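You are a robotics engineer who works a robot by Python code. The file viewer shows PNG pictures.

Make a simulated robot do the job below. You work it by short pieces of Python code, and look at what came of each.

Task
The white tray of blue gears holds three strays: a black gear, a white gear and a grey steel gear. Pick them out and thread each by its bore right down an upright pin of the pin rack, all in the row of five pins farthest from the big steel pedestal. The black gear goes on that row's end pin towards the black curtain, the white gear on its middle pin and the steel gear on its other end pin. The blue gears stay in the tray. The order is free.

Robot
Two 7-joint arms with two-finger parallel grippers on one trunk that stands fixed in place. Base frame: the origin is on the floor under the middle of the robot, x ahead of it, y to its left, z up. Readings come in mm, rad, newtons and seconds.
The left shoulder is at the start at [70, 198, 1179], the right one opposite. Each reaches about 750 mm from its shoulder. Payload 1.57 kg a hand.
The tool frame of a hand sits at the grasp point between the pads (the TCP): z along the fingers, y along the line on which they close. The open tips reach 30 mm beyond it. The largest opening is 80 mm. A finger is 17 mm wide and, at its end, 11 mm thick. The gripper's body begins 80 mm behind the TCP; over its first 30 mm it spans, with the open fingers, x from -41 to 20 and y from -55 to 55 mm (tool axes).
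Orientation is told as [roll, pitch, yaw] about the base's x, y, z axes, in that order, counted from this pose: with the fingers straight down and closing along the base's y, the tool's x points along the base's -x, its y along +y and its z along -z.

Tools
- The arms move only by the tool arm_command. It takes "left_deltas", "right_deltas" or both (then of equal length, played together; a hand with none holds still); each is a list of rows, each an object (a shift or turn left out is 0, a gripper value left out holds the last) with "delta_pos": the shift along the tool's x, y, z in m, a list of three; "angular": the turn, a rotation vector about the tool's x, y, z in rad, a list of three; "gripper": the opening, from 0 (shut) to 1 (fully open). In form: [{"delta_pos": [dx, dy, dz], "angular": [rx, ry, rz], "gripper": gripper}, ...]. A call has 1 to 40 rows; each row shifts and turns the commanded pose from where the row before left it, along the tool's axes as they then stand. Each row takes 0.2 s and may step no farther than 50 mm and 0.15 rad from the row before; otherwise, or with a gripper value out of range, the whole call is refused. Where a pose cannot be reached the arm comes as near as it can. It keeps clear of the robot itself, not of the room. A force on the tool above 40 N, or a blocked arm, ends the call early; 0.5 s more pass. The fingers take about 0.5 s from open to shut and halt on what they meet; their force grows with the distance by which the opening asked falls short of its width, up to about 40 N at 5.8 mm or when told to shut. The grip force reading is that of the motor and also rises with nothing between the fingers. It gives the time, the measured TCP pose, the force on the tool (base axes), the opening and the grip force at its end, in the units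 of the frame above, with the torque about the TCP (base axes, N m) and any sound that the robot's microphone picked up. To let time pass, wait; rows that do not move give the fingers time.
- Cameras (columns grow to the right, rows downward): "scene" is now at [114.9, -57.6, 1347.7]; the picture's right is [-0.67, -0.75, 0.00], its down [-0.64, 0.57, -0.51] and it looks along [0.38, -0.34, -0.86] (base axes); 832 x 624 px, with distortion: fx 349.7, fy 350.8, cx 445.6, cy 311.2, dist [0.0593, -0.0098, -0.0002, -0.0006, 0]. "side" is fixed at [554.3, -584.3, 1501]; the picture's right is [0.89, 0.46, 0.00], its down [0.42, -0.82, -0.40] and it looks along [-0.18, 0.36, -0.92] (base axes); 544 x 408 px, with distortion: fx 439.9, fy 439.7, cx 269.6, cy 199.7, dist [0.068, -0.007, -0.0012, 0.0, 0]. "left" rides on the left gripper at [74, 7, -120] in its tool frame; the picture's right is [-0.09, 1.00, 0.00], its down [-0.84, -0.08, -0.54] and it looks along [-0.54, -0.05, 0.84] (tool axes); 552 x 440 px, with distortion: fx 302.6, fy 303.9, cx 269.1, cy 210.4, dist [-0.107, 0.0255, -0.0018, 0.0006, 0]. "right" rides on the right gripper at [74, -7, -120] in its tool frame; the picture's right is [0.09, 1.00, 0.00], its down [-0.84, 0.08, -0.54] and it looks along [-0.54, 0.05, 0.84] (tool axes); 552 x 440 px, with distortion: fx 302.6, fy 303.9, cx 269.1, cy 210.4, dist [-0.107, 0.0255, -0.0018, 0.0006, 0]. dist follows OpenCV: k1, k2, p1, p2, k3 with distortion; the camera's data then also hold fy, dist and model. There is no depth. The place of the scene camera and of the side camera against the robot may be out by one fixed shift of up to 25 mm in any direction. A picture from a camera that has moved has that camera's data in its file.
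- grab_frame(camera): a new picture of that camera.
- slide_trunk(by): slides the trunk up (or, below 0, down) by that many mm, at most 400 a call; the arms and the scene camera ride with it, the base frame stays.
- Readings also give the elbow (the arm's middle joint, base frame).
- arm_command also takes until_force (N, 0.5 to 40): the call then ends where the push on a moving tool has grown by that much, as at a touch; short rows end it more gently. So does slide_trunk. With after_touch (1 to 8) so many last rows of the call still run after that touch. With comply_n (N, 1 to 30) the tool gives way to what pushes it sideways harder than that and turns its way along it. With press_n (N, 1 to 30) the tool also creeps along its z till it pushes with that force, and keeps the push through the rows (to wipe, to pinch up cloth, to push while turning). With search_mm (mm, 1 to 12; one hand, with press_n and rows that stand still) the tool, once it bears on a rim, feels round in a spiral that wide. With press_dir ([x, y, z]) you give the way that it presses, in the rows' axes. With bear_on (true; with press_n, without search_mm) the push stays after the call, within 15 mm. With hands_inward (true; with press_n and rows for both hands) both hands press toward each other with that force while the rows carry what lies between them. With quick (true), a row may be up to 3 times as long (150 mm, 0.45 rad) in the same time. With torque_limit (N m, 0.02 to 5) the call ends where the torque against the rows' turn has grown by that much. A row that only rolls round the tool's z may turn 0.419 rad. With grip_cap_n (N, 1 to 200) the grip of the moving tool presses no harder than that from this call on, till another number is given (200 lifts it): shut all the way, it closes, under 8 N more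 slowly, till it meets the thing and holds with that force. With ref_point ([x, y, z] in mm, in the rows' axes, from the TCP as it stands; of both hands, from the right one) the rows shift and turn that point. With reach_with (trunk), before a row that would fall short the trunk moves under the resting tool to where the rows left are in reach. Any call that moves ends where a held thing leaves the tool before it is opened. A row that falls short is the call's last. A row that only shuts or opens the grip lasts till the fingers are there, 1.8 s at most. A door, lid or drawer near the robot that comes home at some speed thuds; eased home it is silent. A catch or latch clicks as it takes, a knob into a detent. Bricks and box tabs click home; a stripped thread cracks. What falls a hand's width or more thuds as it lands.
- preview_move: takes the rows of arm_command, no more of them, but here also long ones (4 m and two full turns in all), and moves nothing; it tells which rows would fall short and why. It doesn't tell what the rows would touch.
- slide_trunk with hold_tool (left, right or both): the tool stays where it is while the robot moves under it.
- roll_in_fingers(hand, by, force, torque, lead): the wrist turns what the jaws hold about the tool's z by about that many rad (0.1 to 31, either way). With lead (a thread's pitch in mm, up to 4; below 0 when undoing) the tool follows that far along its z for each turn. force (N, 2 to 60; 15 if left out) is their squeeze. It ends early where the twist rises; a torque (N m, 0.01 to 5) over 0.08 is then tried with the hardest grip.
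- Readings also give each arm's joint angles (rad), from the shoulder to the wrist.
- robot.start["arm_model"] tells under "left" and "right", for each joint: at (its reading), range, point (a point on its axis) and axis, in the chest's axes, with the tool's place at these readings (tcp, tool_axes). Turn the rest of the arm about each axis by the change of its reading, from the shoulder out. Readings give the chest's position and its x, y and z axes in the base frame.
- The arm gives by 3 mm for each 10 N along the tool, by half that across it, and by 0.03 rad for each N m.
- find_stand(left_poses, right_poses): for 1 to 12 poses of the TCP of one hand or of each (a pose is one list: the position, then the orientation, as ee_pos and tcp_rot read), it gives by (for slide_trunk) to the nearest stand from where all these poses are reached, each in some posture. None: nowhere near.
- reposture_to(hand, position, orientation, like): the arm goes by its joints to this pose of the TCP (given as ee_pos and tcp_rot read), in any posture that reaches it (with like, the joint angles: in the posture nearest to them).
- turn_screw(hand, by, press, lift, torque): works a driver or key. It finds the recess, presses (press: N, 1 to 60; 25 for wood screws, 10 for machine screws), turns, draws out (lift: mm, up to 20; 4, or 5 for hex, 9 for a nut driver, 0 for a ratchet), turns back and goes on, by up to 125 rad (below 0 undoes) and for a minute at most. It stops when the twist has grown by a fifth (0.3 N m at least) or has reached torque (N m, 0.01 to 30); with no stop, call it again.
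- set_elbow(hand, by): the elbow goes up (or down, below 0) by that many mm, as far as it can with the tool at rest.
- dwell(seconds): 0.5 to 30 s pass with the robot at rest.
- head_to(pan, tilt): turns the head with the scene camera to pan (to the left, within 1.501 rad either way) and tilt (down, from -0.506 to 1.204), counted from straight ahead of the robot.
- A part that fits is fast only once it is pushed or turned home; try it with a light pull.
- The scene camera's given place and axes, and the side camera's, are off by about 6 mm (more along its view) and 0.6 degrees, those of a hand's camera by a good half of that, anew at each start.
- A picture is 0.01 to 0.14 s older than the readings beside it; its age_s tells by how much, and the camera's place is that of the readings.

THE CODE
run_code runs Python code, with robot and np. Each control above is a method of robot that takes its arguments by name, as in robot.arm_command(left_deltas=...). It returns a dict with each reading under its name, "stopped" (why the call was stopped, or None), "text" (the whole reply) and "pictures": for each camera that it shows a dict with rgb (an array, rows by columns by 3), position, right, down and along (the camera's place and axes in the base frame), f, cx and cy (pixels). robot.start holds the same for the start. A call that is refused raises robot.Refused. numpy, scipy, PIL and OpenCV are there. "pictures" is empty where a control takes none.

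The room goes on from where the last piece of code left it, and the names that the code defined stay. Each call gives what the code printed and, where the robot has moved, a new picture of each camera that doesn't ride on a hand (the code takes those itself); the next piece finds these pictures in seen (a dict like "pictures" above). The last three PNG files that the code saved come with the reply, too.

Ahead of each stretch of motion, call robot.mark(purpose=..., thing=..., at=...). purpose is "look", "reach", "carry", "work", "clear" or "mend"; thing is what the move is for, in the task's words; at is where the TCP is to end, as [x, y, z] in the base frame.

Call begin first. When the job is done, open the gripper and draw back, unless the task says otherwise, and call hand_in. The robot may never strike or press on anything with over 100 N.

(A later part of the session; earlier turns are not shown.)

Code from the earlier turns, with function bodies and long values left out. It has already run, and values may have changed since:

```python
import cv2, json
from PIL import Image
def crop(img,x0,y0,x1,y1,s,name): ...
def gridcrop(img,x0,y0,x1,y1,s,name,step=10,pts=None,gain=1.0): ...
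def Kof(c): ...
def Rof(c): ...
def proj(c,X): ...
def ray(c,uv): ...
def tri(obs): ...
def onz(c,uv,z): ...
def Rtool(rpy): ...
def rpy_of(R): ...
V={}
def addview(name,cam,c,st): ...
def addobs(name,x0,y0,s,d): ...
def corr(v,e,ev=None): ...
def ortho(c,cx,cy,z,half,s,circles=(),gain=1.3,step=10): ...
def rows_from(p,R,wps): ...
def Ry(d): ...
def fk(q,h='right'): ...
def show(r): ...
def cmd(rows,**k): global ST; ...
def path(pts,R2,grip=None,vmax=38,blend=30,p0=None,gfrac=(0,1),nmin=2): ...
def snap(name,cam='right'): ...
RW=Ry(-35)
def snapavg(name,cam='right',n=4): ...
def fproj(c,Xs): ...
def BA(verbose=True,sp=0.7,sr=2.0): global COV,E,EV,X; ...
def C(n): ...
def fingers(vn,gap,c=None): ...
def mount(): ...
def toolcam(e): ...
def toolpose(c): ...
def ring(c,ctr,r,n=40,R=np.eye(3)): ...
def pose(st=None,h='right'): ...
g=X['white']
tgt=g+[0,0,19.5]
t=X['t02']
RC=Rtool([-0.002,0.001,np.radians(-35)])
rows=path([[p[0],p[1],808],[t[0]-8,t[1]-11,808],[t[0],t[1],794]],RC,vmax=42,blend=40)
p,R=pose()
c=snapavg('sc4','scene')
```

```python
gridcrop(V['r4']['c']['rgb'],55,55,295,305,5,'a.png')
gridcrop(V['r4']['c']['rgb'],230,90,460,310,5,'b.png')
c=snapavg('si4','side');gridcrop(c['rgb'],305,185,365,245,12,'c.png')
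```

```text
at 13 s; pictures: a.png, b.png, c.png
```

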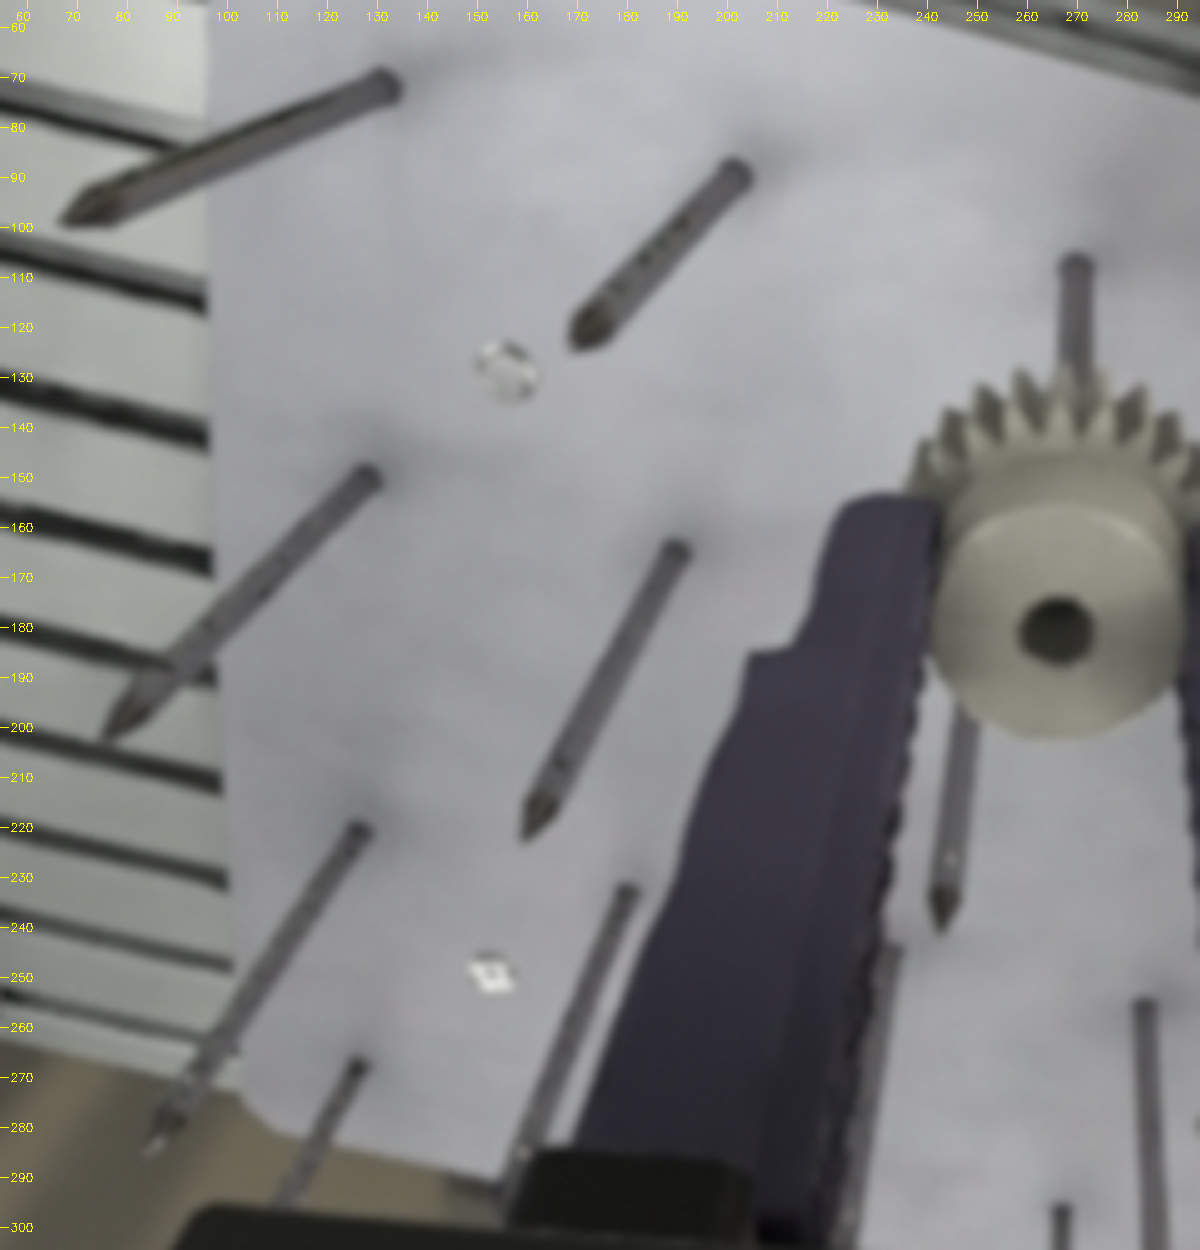

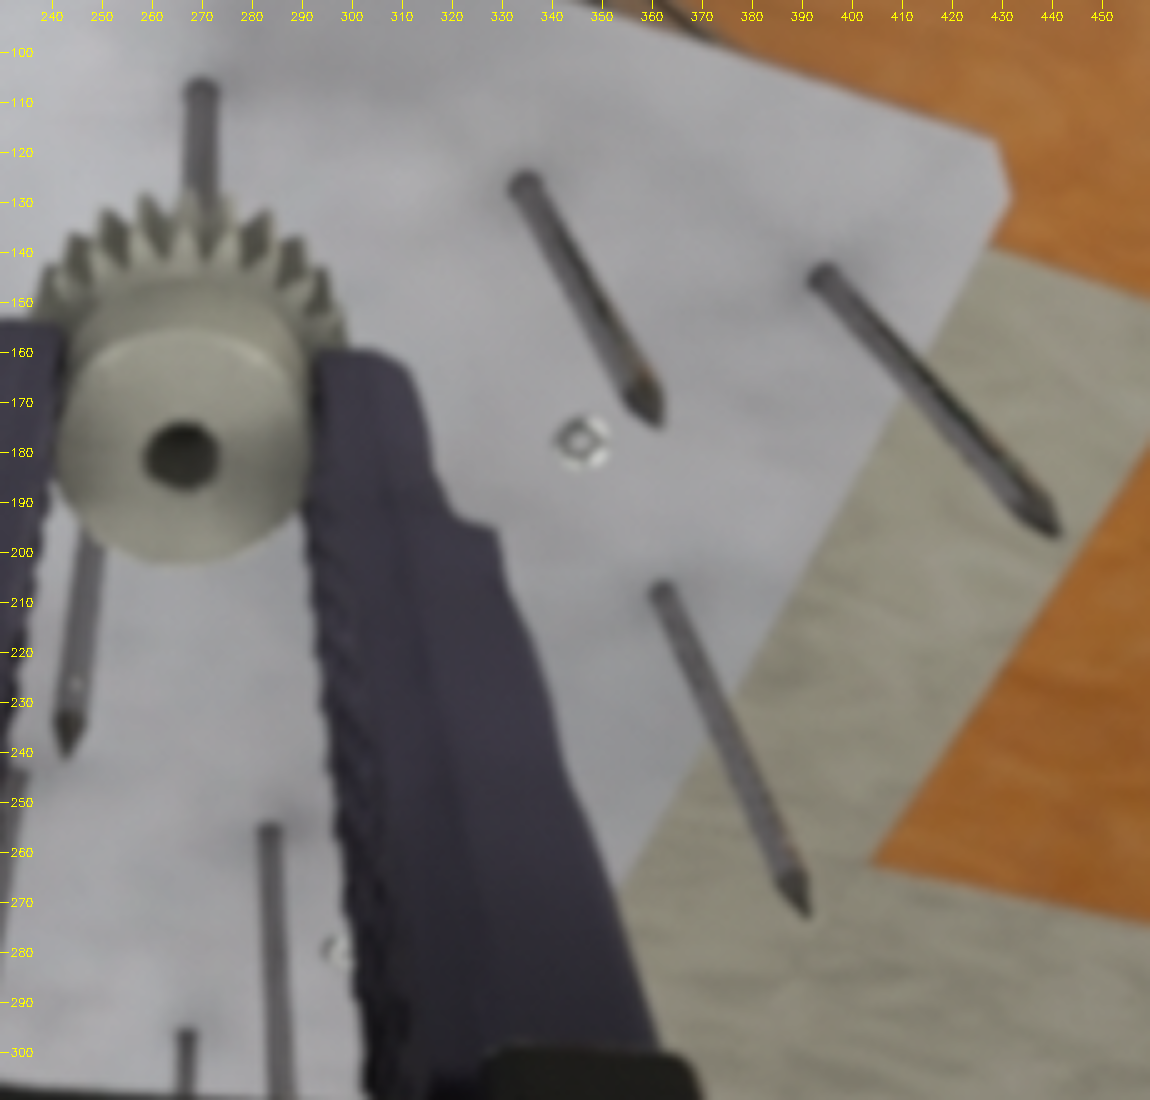

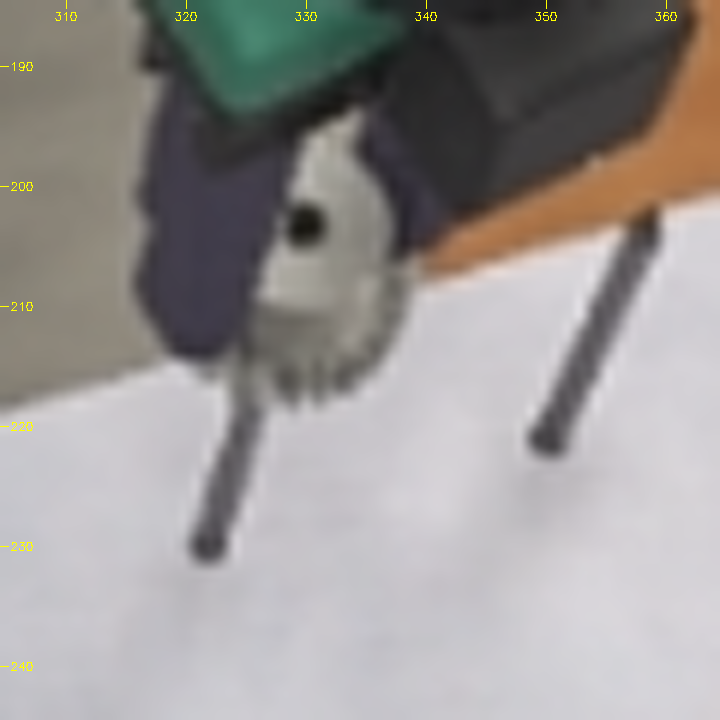

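```python
addobs('r4',55,55,5,dict(b00=(383,87),b01=(734,176),b02=(1076,269),b10=(366,479),b11=(675,553),b20=(359,831),b21=(626,892),b30=(358,1066),b23=(1144,1004),b33=(1062,1211),
 t00=(59,223),t01=(572,349),t10=(103,741),t11=(523,843),t12=(940,936),t20=(146,1156),s0=(507,372),s1=(492,974),wh=(1057,631)))
addobs('r4',230,90,5,dict(b03=(525,186),b04=(823,277),t03=(661,428),t04=(1062,537),b14=(662,591),t14=(810,919),s2=(581,442)))
addobs('sc1',320,150,8,dict(wh=(354,333)));addobs('side0',305,185,12,dict(wh=(303,224)))
print(V['sc1']['c']['position'],V['sc4']['c']['position'],V['sc1']['c']['along']*1000,V['sc4']['c']['along']*1000)
PM,RM=mount();print(PM)
BA(sp=0.6,sr=1.5)
for n in ('wh','t02','b02','t00','t04','black','steel','white'): print(n,X[n],COV[n])
print('offset',X['t02']-X['wh'])
def truetool(vn):
    c=C(vn);tc=toolcam(E[3]);R=Rof(c).T@Rof(tc);return c['position']-R@tc['position'],R
p,R=truetool('r4');print(p,rpy_of(R)*1000,R.T@(X['wh']-p),R.T@(X['t02']-p),R.T@(X['b02']-p))
p,R=truetool('r2');print(p,rpy_of(R)*1000,R.T@(X['white']-p))
```

```text
[ 114.6  -57.6 1116.9] [ 115.5  -56.9 1117.6] [ 381.6 -341.7 -858.8] [ 381.  -342.3 -858.9]
[  74.08   -6.91 -120.4 ]
scene0 rms 0.17 max 0.78 s2 [ 0.04  0.18 -0.07  0.17 -0.21  0.15]
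side0 rms 0.20 max 0.82 s1 [ 0.02  0.03  0.03  0.03  0.17 -0.12]
left0 rms 0.18 max 0.40 t20 [ 0.35  0.07 -0.02 -0.16 -0.55  0.83]
right0 rms 0.19 max 0.80 s2 [ 0.34 -0.43  0.07  0.13  0.92  0.45]
r1 rms 0.22 max 0.74 s1 [-0.47  0.81  0.15 -1.49 -1.17  0.11]
sc1 rms 0.14 max 0.50 wh [-0.01 -0.16  0.08 -0.24 -0.23 -0.22]
r2 rms 0.16 max 0.42 t20 [-0.12 -0.58  0.29  0.41  1.37  0.26]
r4 rms 0.20 max 0.74 t20 [-0.15  0.11 -0.55  1.2  -0.48 -0.5 ]
[[-18.07  -7.43  -6.67  -1.52 -10.68  -1.5 ]
 [ 16.69 -15.44  -8.86   0.67   3.69  -2.66]
 [  1.34   4.38   2.88  -1.13  -4.14   6.66]
 [  1.43   1.54  -0.11   7.69  -0.5    2.26]] [0.35 0.39 1.07 1.12 1.28 1.61]
wh [ 515.55 -239.25  772.77] [0.85 0.64 1.31]
t02 [ 516.79 -238.27  730.09] [0.82 0.63 1.17]
b02 [ 516.71 -238.23  627.71] [0.82 0.63 1.27]
t00 [ 424.98 -329.78  730.18] [0.66 0.52 1.14]
t04 [ 608.32 -146.15  729.8 ] [1.   0.78 1.17]
black [ 429.99 -571.39  686.23] [0.79 0.69 1.25]
steel [ 269.81 -551.83  716.25] [0.63 0.7  1.31]
white [ 319.21 -516.75  715.9 ] [0.65 0.59 1.26]
offset [  1.25   0.97 -42.68]
[ 515.16 -238.87  791.81] [  -4.65    0.14 -610.96] [-0.54  0.01 19.04] [-1.    1.72 61.71] [ -0.92   2.18 164.1 ]
[ 319.62 -515.13  735.23] [  -8.33    2.8  -612.2 ] [-0.65 -1.4  19.34]
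at 13 s; pictures: none, as the robot has not moved
```

```python
rv=R.T@np.array([0.003,0,0])
rows=[{'delta_pos':[-0.00045,0.0017,0.004],'angular':rv.tolist()}]+[{'delta_pos':[0,0,0.005]} for i in range(9)]
r=cmd(rows,until_force=10)
c=snapavg('r5');p,R=pose();print(p,rpy_of(R)*1000)
gridcrop(c['rgb'],190,90,340,240,6,'a.png',gain=1.3)
```

```text
t 15.2 pos [516.7, -236.6, 743.8] rot [-0.001, 0.003, -0.612] F [-2.6, -0.8, 0.0] T [0.0, 0.13, -0.03] gap 26.7 gf 40.1 stopped None
  > right joints allow a turn about the tool's z of: [1.745, -4.363]
[ 516.12 -237.94  744.02] [  -1.9     3.59 -611.95]
at 15 s; pictures: scene, side, a.png
```

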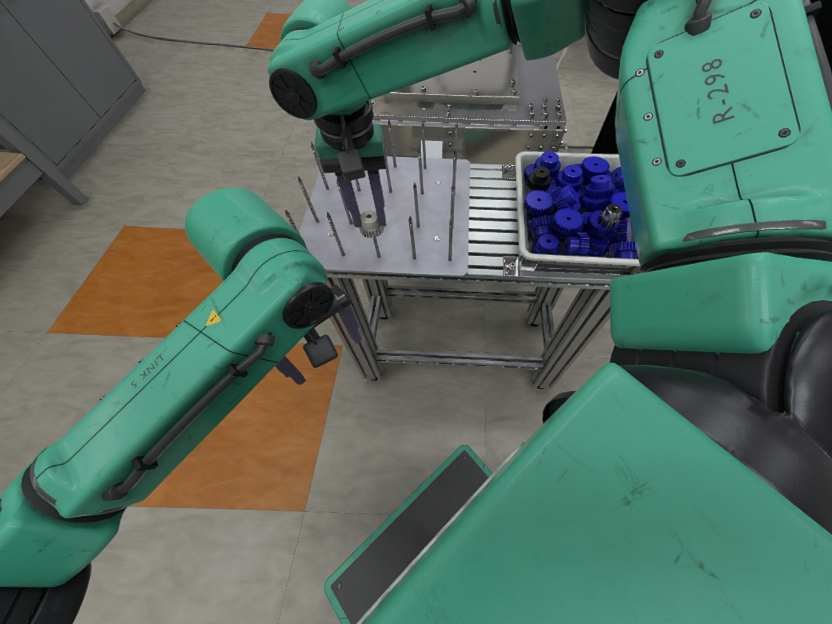

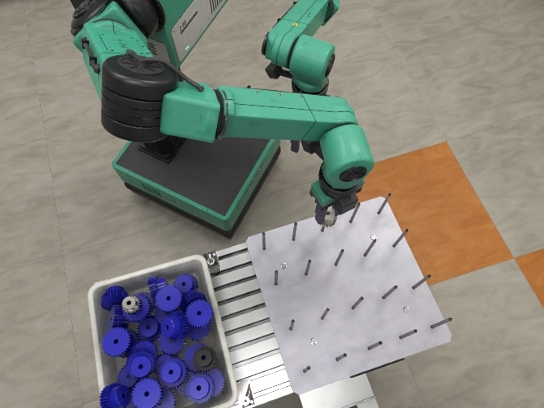

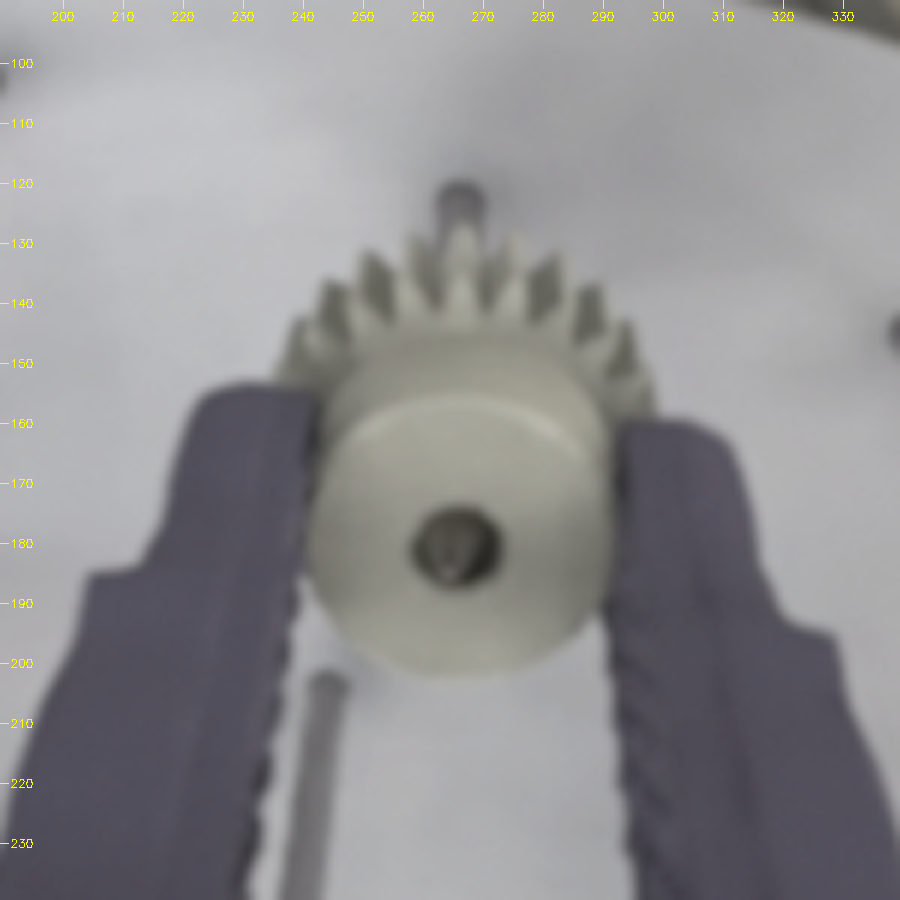

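```python
def down_rows(steps,lat=(0,0),nlat=2):
    p,R=pose();w=[];q=p.copy()
    for i,s in enumerate(steps):
        q=q+[0,0,-s]
        if i<nlat: q=q+np.array([*lat,0])/nlat
        w.append((q,R))
    return rows_from(p,R,w)
r=cmd(down_rows([5]*12+[3,2]+[1.5]*6,lat=(-0.6,-0.3)),until_force=6)
c=snapavg('r6');p,R=pose();print(p,rpy_of(R)*1000)
gridcrop(c['rgb'],170,90,360,320,4,'a.png',gain=1.3)
c=snapavg('sc6','scene');gridcrop(c['rgb'],330,190,430,280,8,'b.png',pts=ring(C('sc1'),X['b02'],19.5,16))
```

```text
t 19.6 pos [517.3, -236.0, 676.2] rot [0.001, 0.002, -0.612] F [-1.2, -0.1, 0.2] T [-0.05, 0.04, 0.01] gap 26.7 gf 40.1 stopped stopped in row 19 (right hand): the force on the tool changed by as much as was asked; the commanded pose now lies on the row's line, as far along as the tool got
  > right joints allow a turn about the tool's z of: [1.745, -4.189]
  > stopped in row 19 (right hand): the force on the tool changed by as much as was asked; the commanded pose now lies on the row's line, as far along as the tool got
[ 516.93 -238.79  677.08] [   2.24    3.18 -612.39]
at 20 s; pictures: scene, side, a.png, b.png
```

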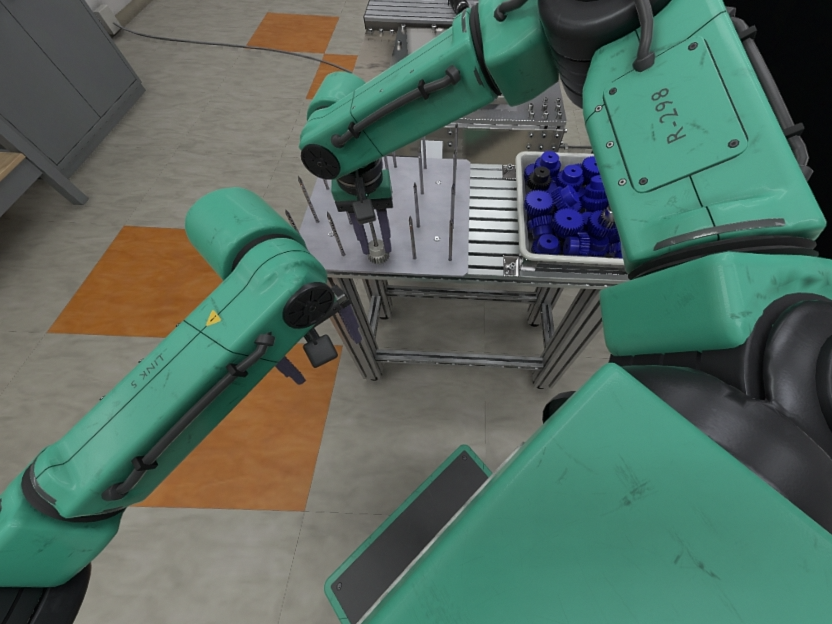

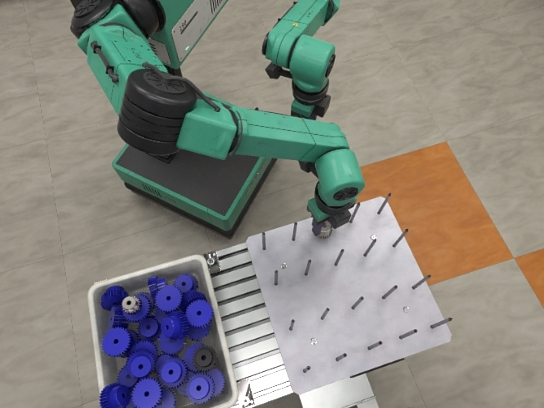

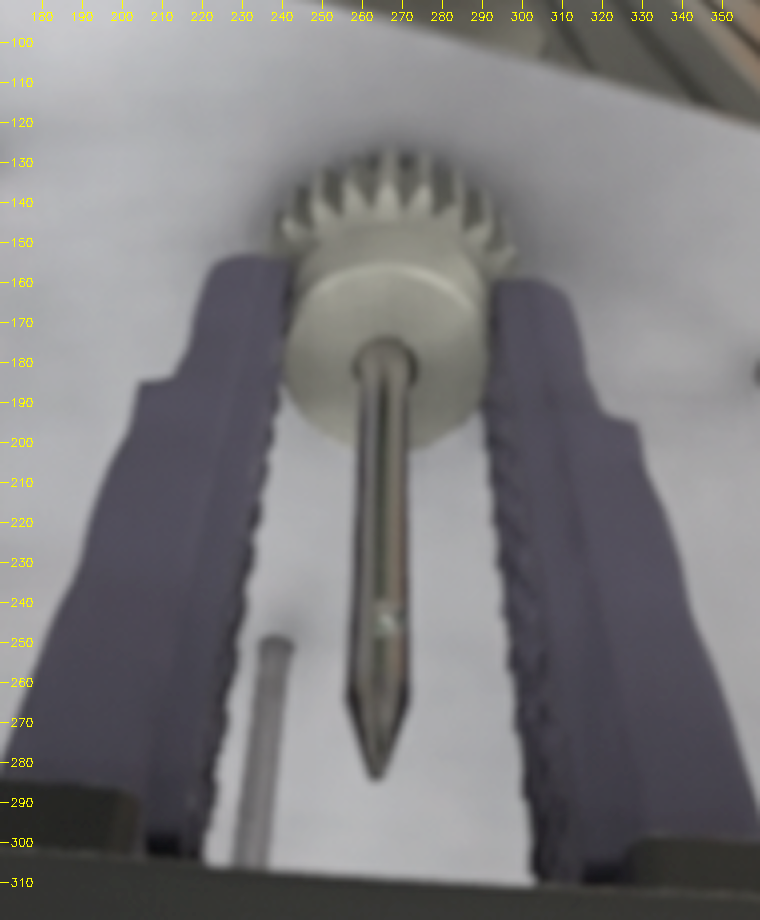

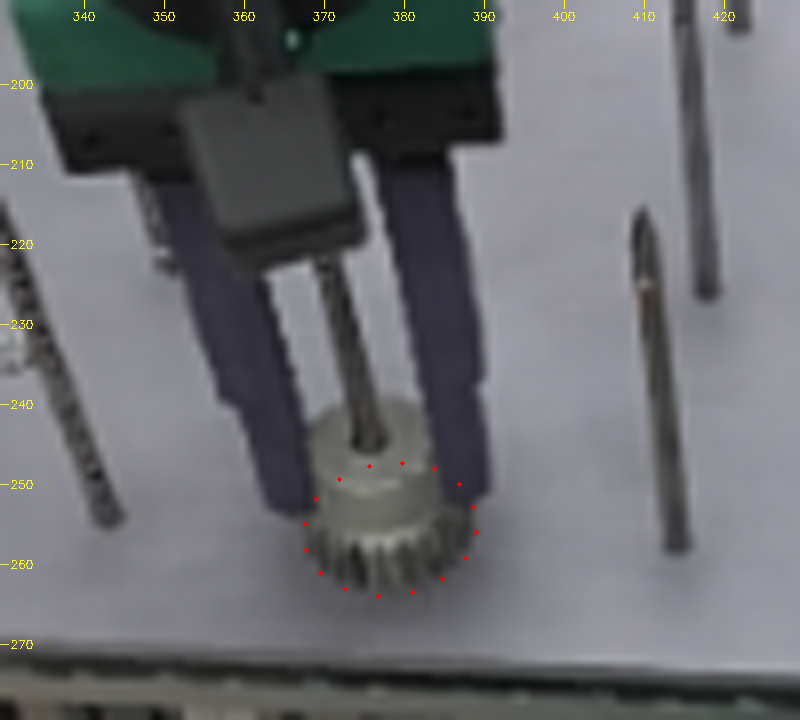

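```python
p,R=pose();g=X['black']
robot.mark(purpose='clear',thing='white gear',at=[float(p[0]),float(p[1]),780.])
cmd([{'gripper':41/80}]+path([[p[0],p[1],780]],R,vmax=40))
robot.mark(purpose='reach',thing='black gear',at=[float(g[0]),float(g[1]),float(g[2]+19.3)])
p,R=pose()
cmd(path([[g[0],g[1],790],[g[0],g[1],g[2]+42]],R,vmax=45,blend=70))
c=snapavg('r7');p,R=pose();print(g,p,rpy_of(R)*1000)
gridcrop(c['rgb'],100,20,400,320,4,'a.png',pts=np.vstack([proj(C('r7'),[X[k] for k in X]),fproj(toolcam(E[3]),np.array([[0,0,p[2]-g[2]]]))]),gain=1.4)
```

```text
t 21.3 pos [517.9, -238.3, 777.7] rot [0.001, 0.003, -0.612] F [0.7, 0.4, 0.2] T [0.0, 0.0, 0.02] gap 40.5 gf 0.0 stopped None
  > right joints allow a turn about the tool's z of: [1.745, -4.189]
t 24.2 pos [432.2, -570.5, 727.6] rot [-0.003, 0.0, -0.61] F [0.3, 0.6, 0.2] T [0.03, 0.02, 0.0] gap 40.5 gf 0.1 stopped None
  > right joints allow a turn about the tool's z of: [2.793, -3.316]
[ 429.99 -571.39  686.23] [ 431.88 -571.15  729.1 ] [  -2.78    1.12 -609.71]
at 24 s; pictures: scene, side, a.png
```

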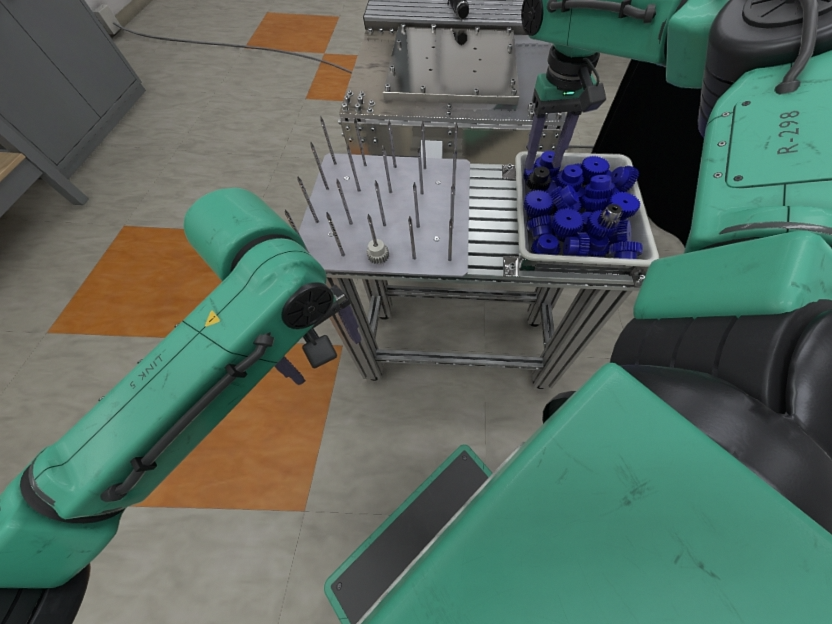

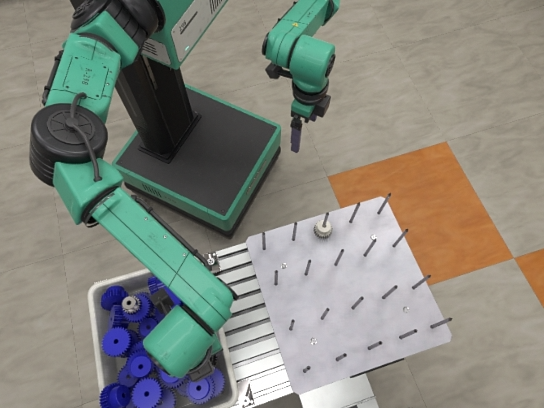

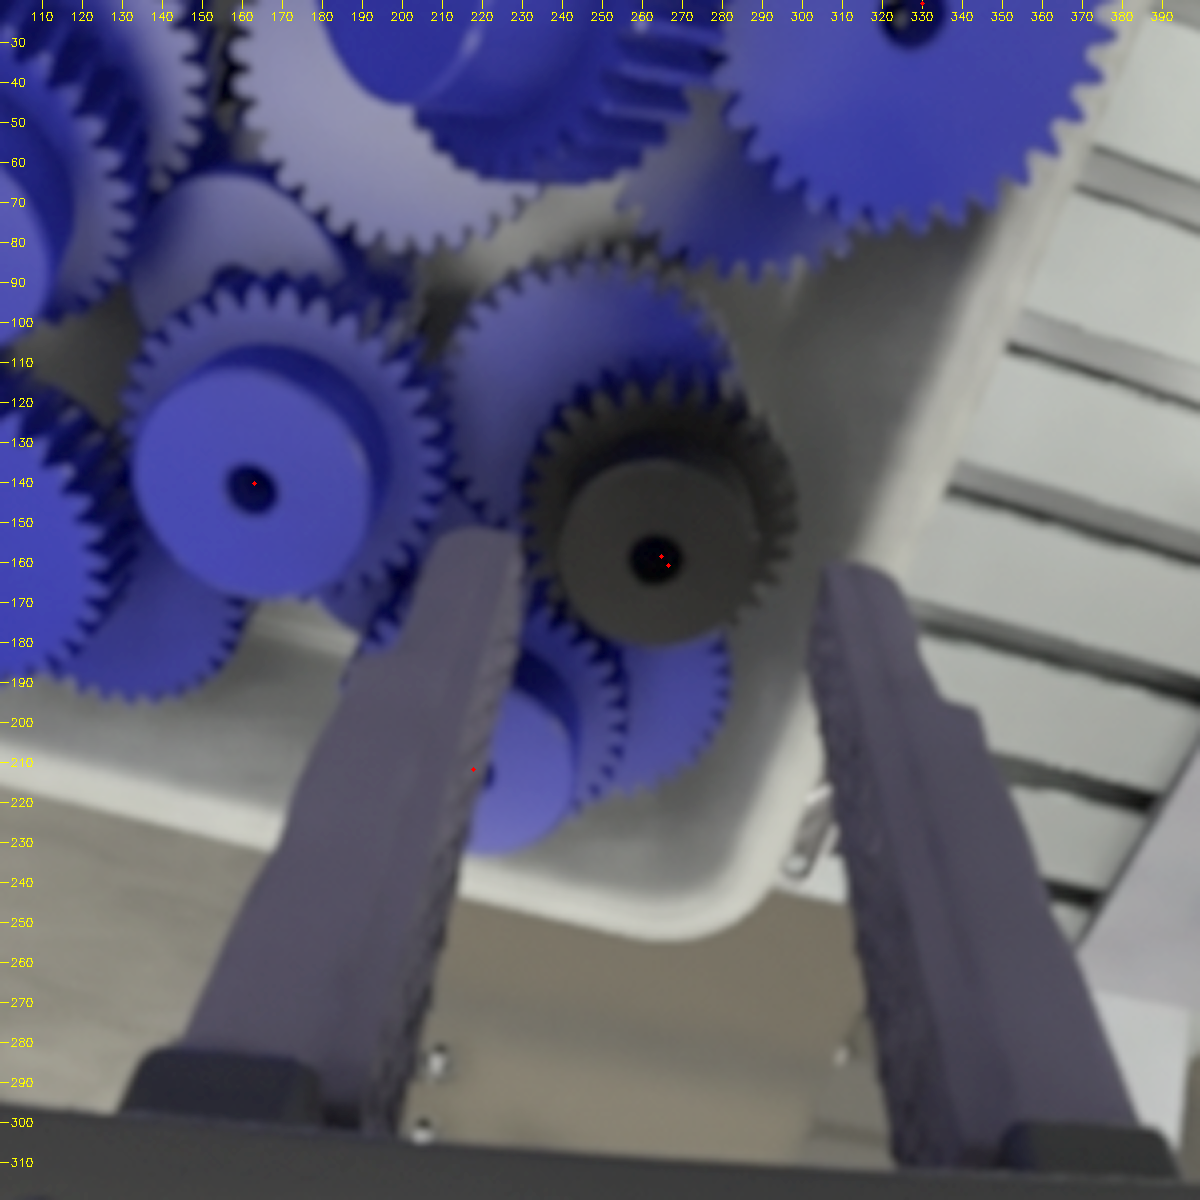

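```python
addobs('r7',100,20,4,dict(black=(656,560),g3=(252,490),g2=(912,17)))
BA(sp=0.6,sr=1.5)
p,R=truetool('r7');print(p,rpy_of(R)*1000,R.T@(X['black']-p),X['black'])
g=X['black']
def foot(im,cx,cy,half,s,ctr,R,gap):
    for sy in(-1,1):
        q=np.array([ctr+R@[sx*8.5,sy*(gap/2+t),0] for sx,t in((-1,0),(1,0),(1,11),(-1,11))])
        cv2.polylines(im,[np.c_[(q[:,0]-cx+half)*s,(cy+half-q[:,1])*s].astype(np.int32)],True,(0,255,0),1)
    return im
rows=[]
for z in (670,686,700):
    rows.append(np.hstack([foot(ortho(C(vn),g[0]+10,g[1],z,70,3,step=20),g[0]+10,g[1],70,3,g,R,40.5) for vn in ['r7','side0','sc1']]))
Image.fromarray(np.vstack(rows)).save('a.png')
```

```text
scene0 rms 0.17 max 0.78 s2 [ 0.02  0.2   0.    0.09 -0.21  0.17]
side0 rms 0.21 max 0.82 s1 [ 0.02  0.03  0.03  0.03  0.17 -0.11]
left0 rms 0.18 max 0.41 t20 [ 0.35  0.08 -0.01 -0.15 -0.57  0.84]
right0 rms 0.19 max 0.81 s2 [ 0.3  -0.55  0.12  0.18  1.06  0.52]
r1 rms 0.22 max 0.74 s1 [-0.44  0.53  0.09 -1.38 -0.98  0.18]
sc1 rms 0.14 max 0.50 wh [ 0.01 -0.18  0.01 -0.16 -0.22 -0.23]
r2 rms 0.16 max 0.42 t20 [-0.07 -0.87  0.15  0.48  1.58  0.29]
r4 rms 0.20 max 0.73 t20 [ 0.09  0.12 -0.67  1.36 -0.64 -0.45]
r7 rms 0.06 max 0.09 black [-0.28  0.58  0.25 -0.45 -0.33 -0.21]
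[[-18.05  -7.29  -7.09  -1.62 -10.56  -1.44]
 [ 16.89 -15.1   -9.84   0.58   3.76  -2.43]
 [  1.53   4.44   2.78  -1.09  -4.23   6.78]
 [  1.43   1.55  -0.19   7.59  -0.5    2.3 ]] [0.35 0.39 1.07 1.12 1.26 1.53]
[ 431.58 -570.5   729.31] [  -2.44    1.61 -609.71] [ 0.36 -1.77 43.36] [ 430.15 -571.8   685.95]
at 24 s; pictures: a.png
```

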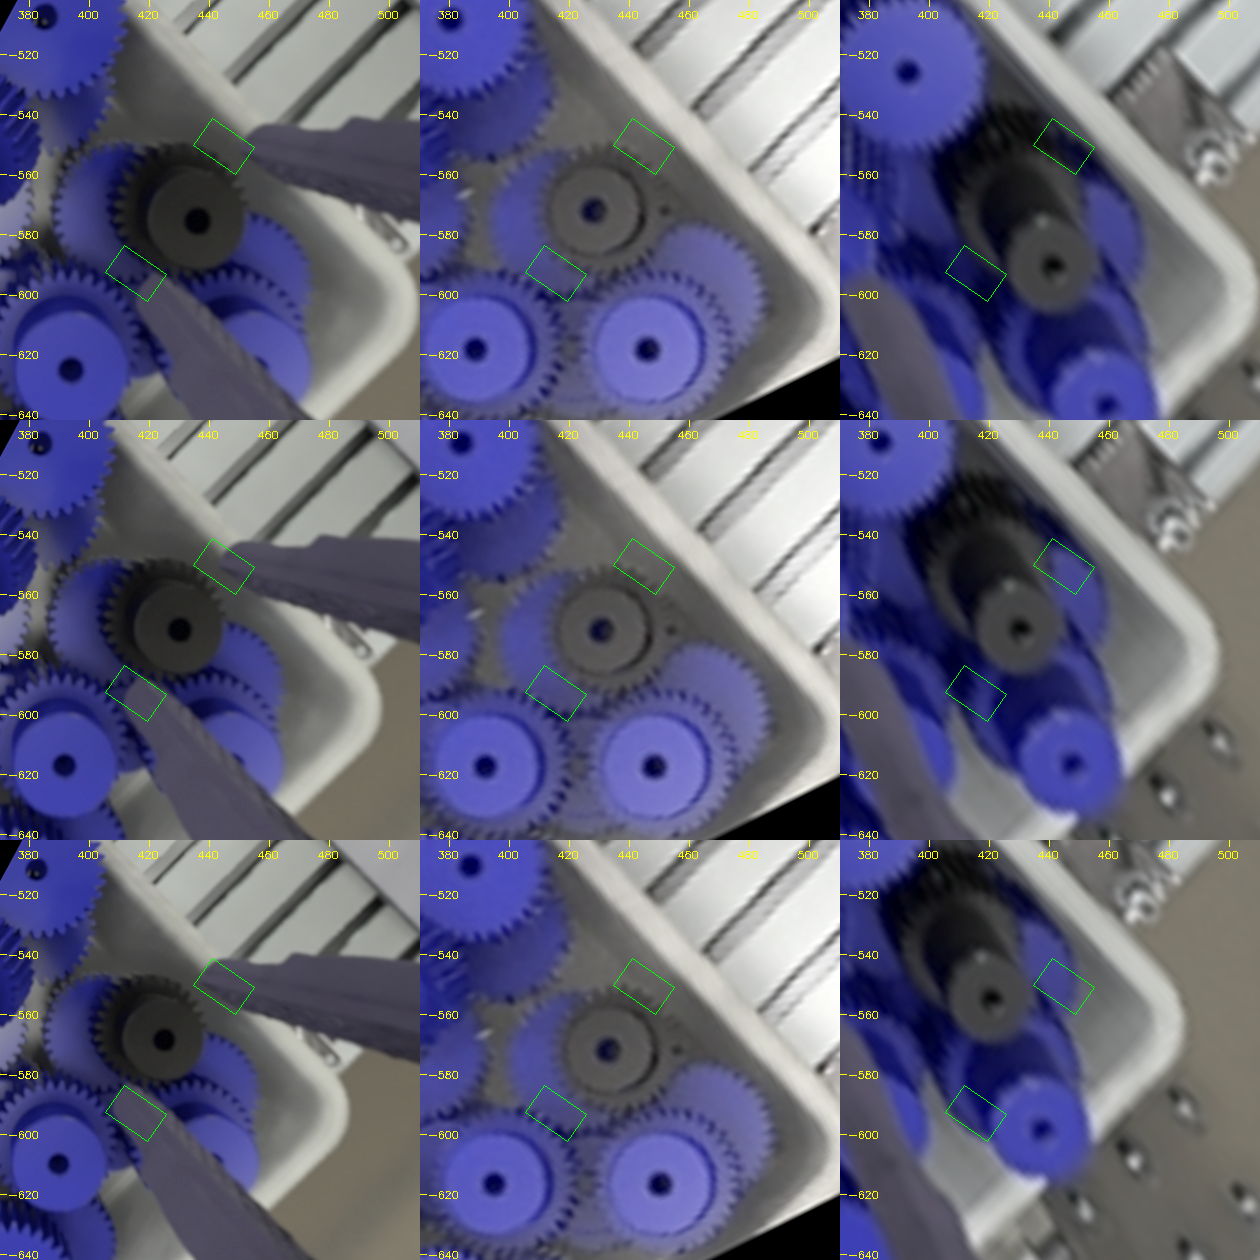

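```python
r=cmd([{'delta_pos':[0.0002,-0.0009,0.006]},{'delta_pos':[0.0002,-0.0008,0.009]},{'delta_pos':[0,0,0.0065]},{'delta_pos':[0,0,0.0025]}])
if np.linalg.norm(r['right_force'])<3:
    cmd([{'gripper':0.0}])
c=snapavg('r8');p,R=pose();print(p,rpy_of(R)*1000)
gridcrop(c['rgb'],190,110,340,240,7,'a.png',pts=fproj(toolcam(E[3]),np.array([[0,0,19.3]])),gain=1.8)
```

```text
t 25.3 pos [430.7, -570.4, 704.7] rot [-0.003, 0.0, -0.61] F [-0.8, 0.5, 0.8] T [0.01, 0.0, 0.02] gap 40.5 gf 0.0 stopped None
  > right joints allow a turn about the tool's z of: [2.793, -3.316]
t 26.1 pos [432.3, -570.6, 705.6] rot [-0.001, 0.0, -0.61] F [0.3, 0.0, 0.2] T [0.02, -0.05, -0.01] gap 28.5 gf 40.3 stopped None
  > right joints allow a turn about the tool's z of: [2.793, -3.316]
[ 430.56 -569.76  705.57] [   0.57    0.53 -612.7 ]
at 26 s; pictures: scene, side, a.png
```

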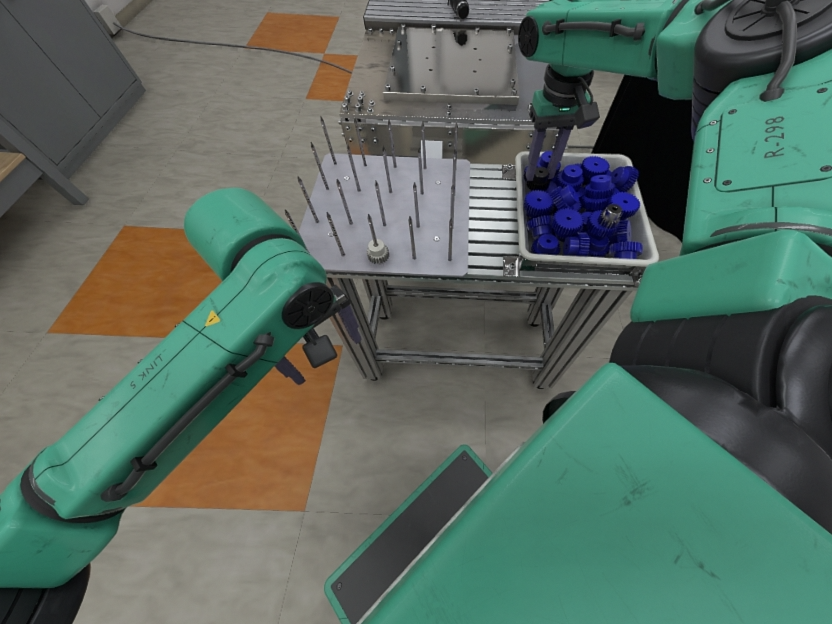

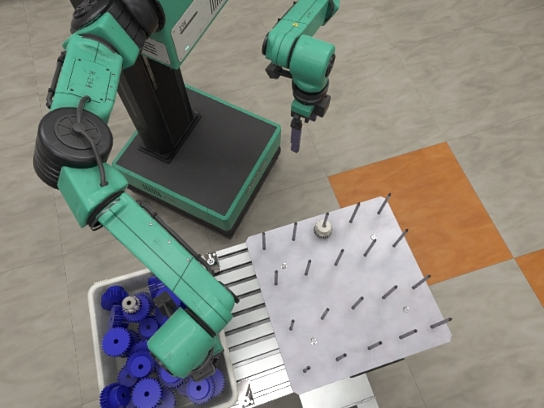

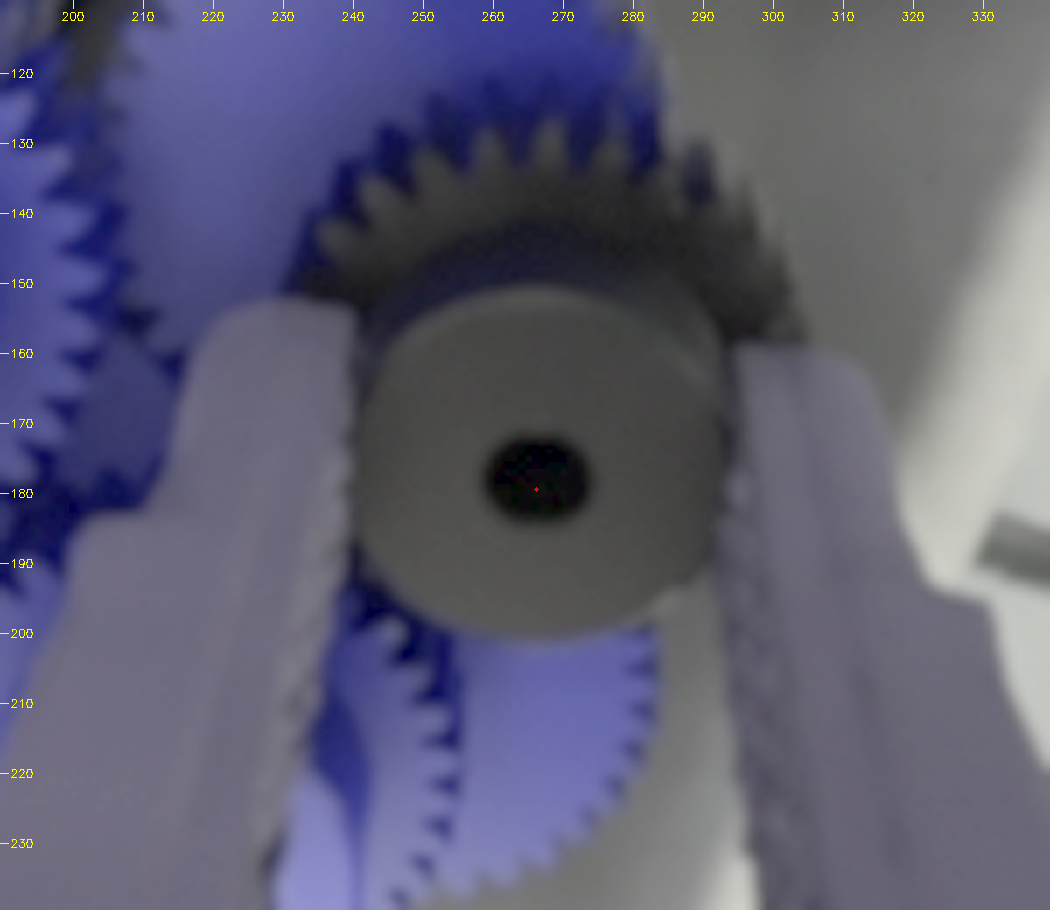

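```python
t=X['t00'];p,R=pose()
robot.mark(purpose='carry',thing='black gear',at=[float(t[0]),float(t[1]),677.])
rows=path([[p[0],p[1],806],[t[0],t[1]-12,806],[t[0],t[1],793]],R,vmax=42,blend=40)
pv=robot.preview_move(right_deltas=rows)['text'];print(pv)
if 'every row' in pv:
    cmd(rows)
    c=snapavg('r9');p,R=pose();print(t,p,rpy_of(R)*1000)
    gridcrop(c['rgb'],220,90,500,310,5,'a.png',gain=1.4)
    print({k:((proj(C('r9'),X[k])[0]-[220,90]+0.5)*5).round().tolist() for k in X if k[0] in 'bts' and k[1] in '012'})
    c=snapavg('sc9','scene');a=gridcrop(c['rgb'],415,170,485,270,8,None,gain=1.8)
    c=snapavg('si9','side');b=gridcrop(c['rgb'],230,190,300,290,8,None,gain=1.8)
    Image.fromarray(np.hstack([a,b])).save('b.png')
```

```text
every row is in reach
t 27.7 pos [430.1, -527.3, 802.3] rot [-0.003, 0.0, -0.61] F [0.5, 0.3, -0.6] T [0.06, 0.01, -0.02] gap 0.0 gf 26.8 stopped stopped in row 6 (right hand): the held thing left the tool; the commanded pose is now the measured one
  > right joints allow a turn about the tool's z of: [2.443, -3.491]
  > stopped in row 6 (right hand): the held thing left the tool; the commanded pose is now the measured one
[ 425.19 -329.91  729.89] [ 429.09 -525.56  802.28] [  -2.56    1.39 -611.91]
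{'b00': [1242.0, -502.0], 'b01': [1546.0, -365.0], 'b02': [1822.0, -241.0], 'b03': [2085.0, -133.0], 'b04': [2352.0, -42.0], 'b10': [1021.0, -43.0], 'b11': [1298.0, 62.0], 'b12': [1545.0, 159.0], 'b13': [1766.0, 245.0], 'b14': [1975.0, 322.0], 'b20': [810.0, 383.0], 'b21': [1062.0, 458.0], 'b22': [1290.0, 527.0], 'b23': [1496.0, 587.0], 'b24': [1682.0, 643.0], 's0': [1225.0, -157.0], 's1': [867.0, 558.0], 's2': [1984.0, 156.0], 't00': [1782.0, -586.0], 't01': [2247.0, -400.0], 't02': [2752.0, -259.0], 't03': [3375.0, -157.0], 't04': [4179.0, -77.0], 't10': [1349.0, 104.0], 't11': [1704.0, 243.0], 't12': [2018.0, 361.0], 't13': [2330.0, 461.0], 't14': [2685.0, 550.0], 't20': [1003.0, 656.0], 't21': [1319.0, 738.0], 't22': [1591.0, 807.0], 't23': [1839.0, 869.0], 't24': [2073.0, 928.0]}
at 28 s; pictures: scene, side, a.png, b.png
```

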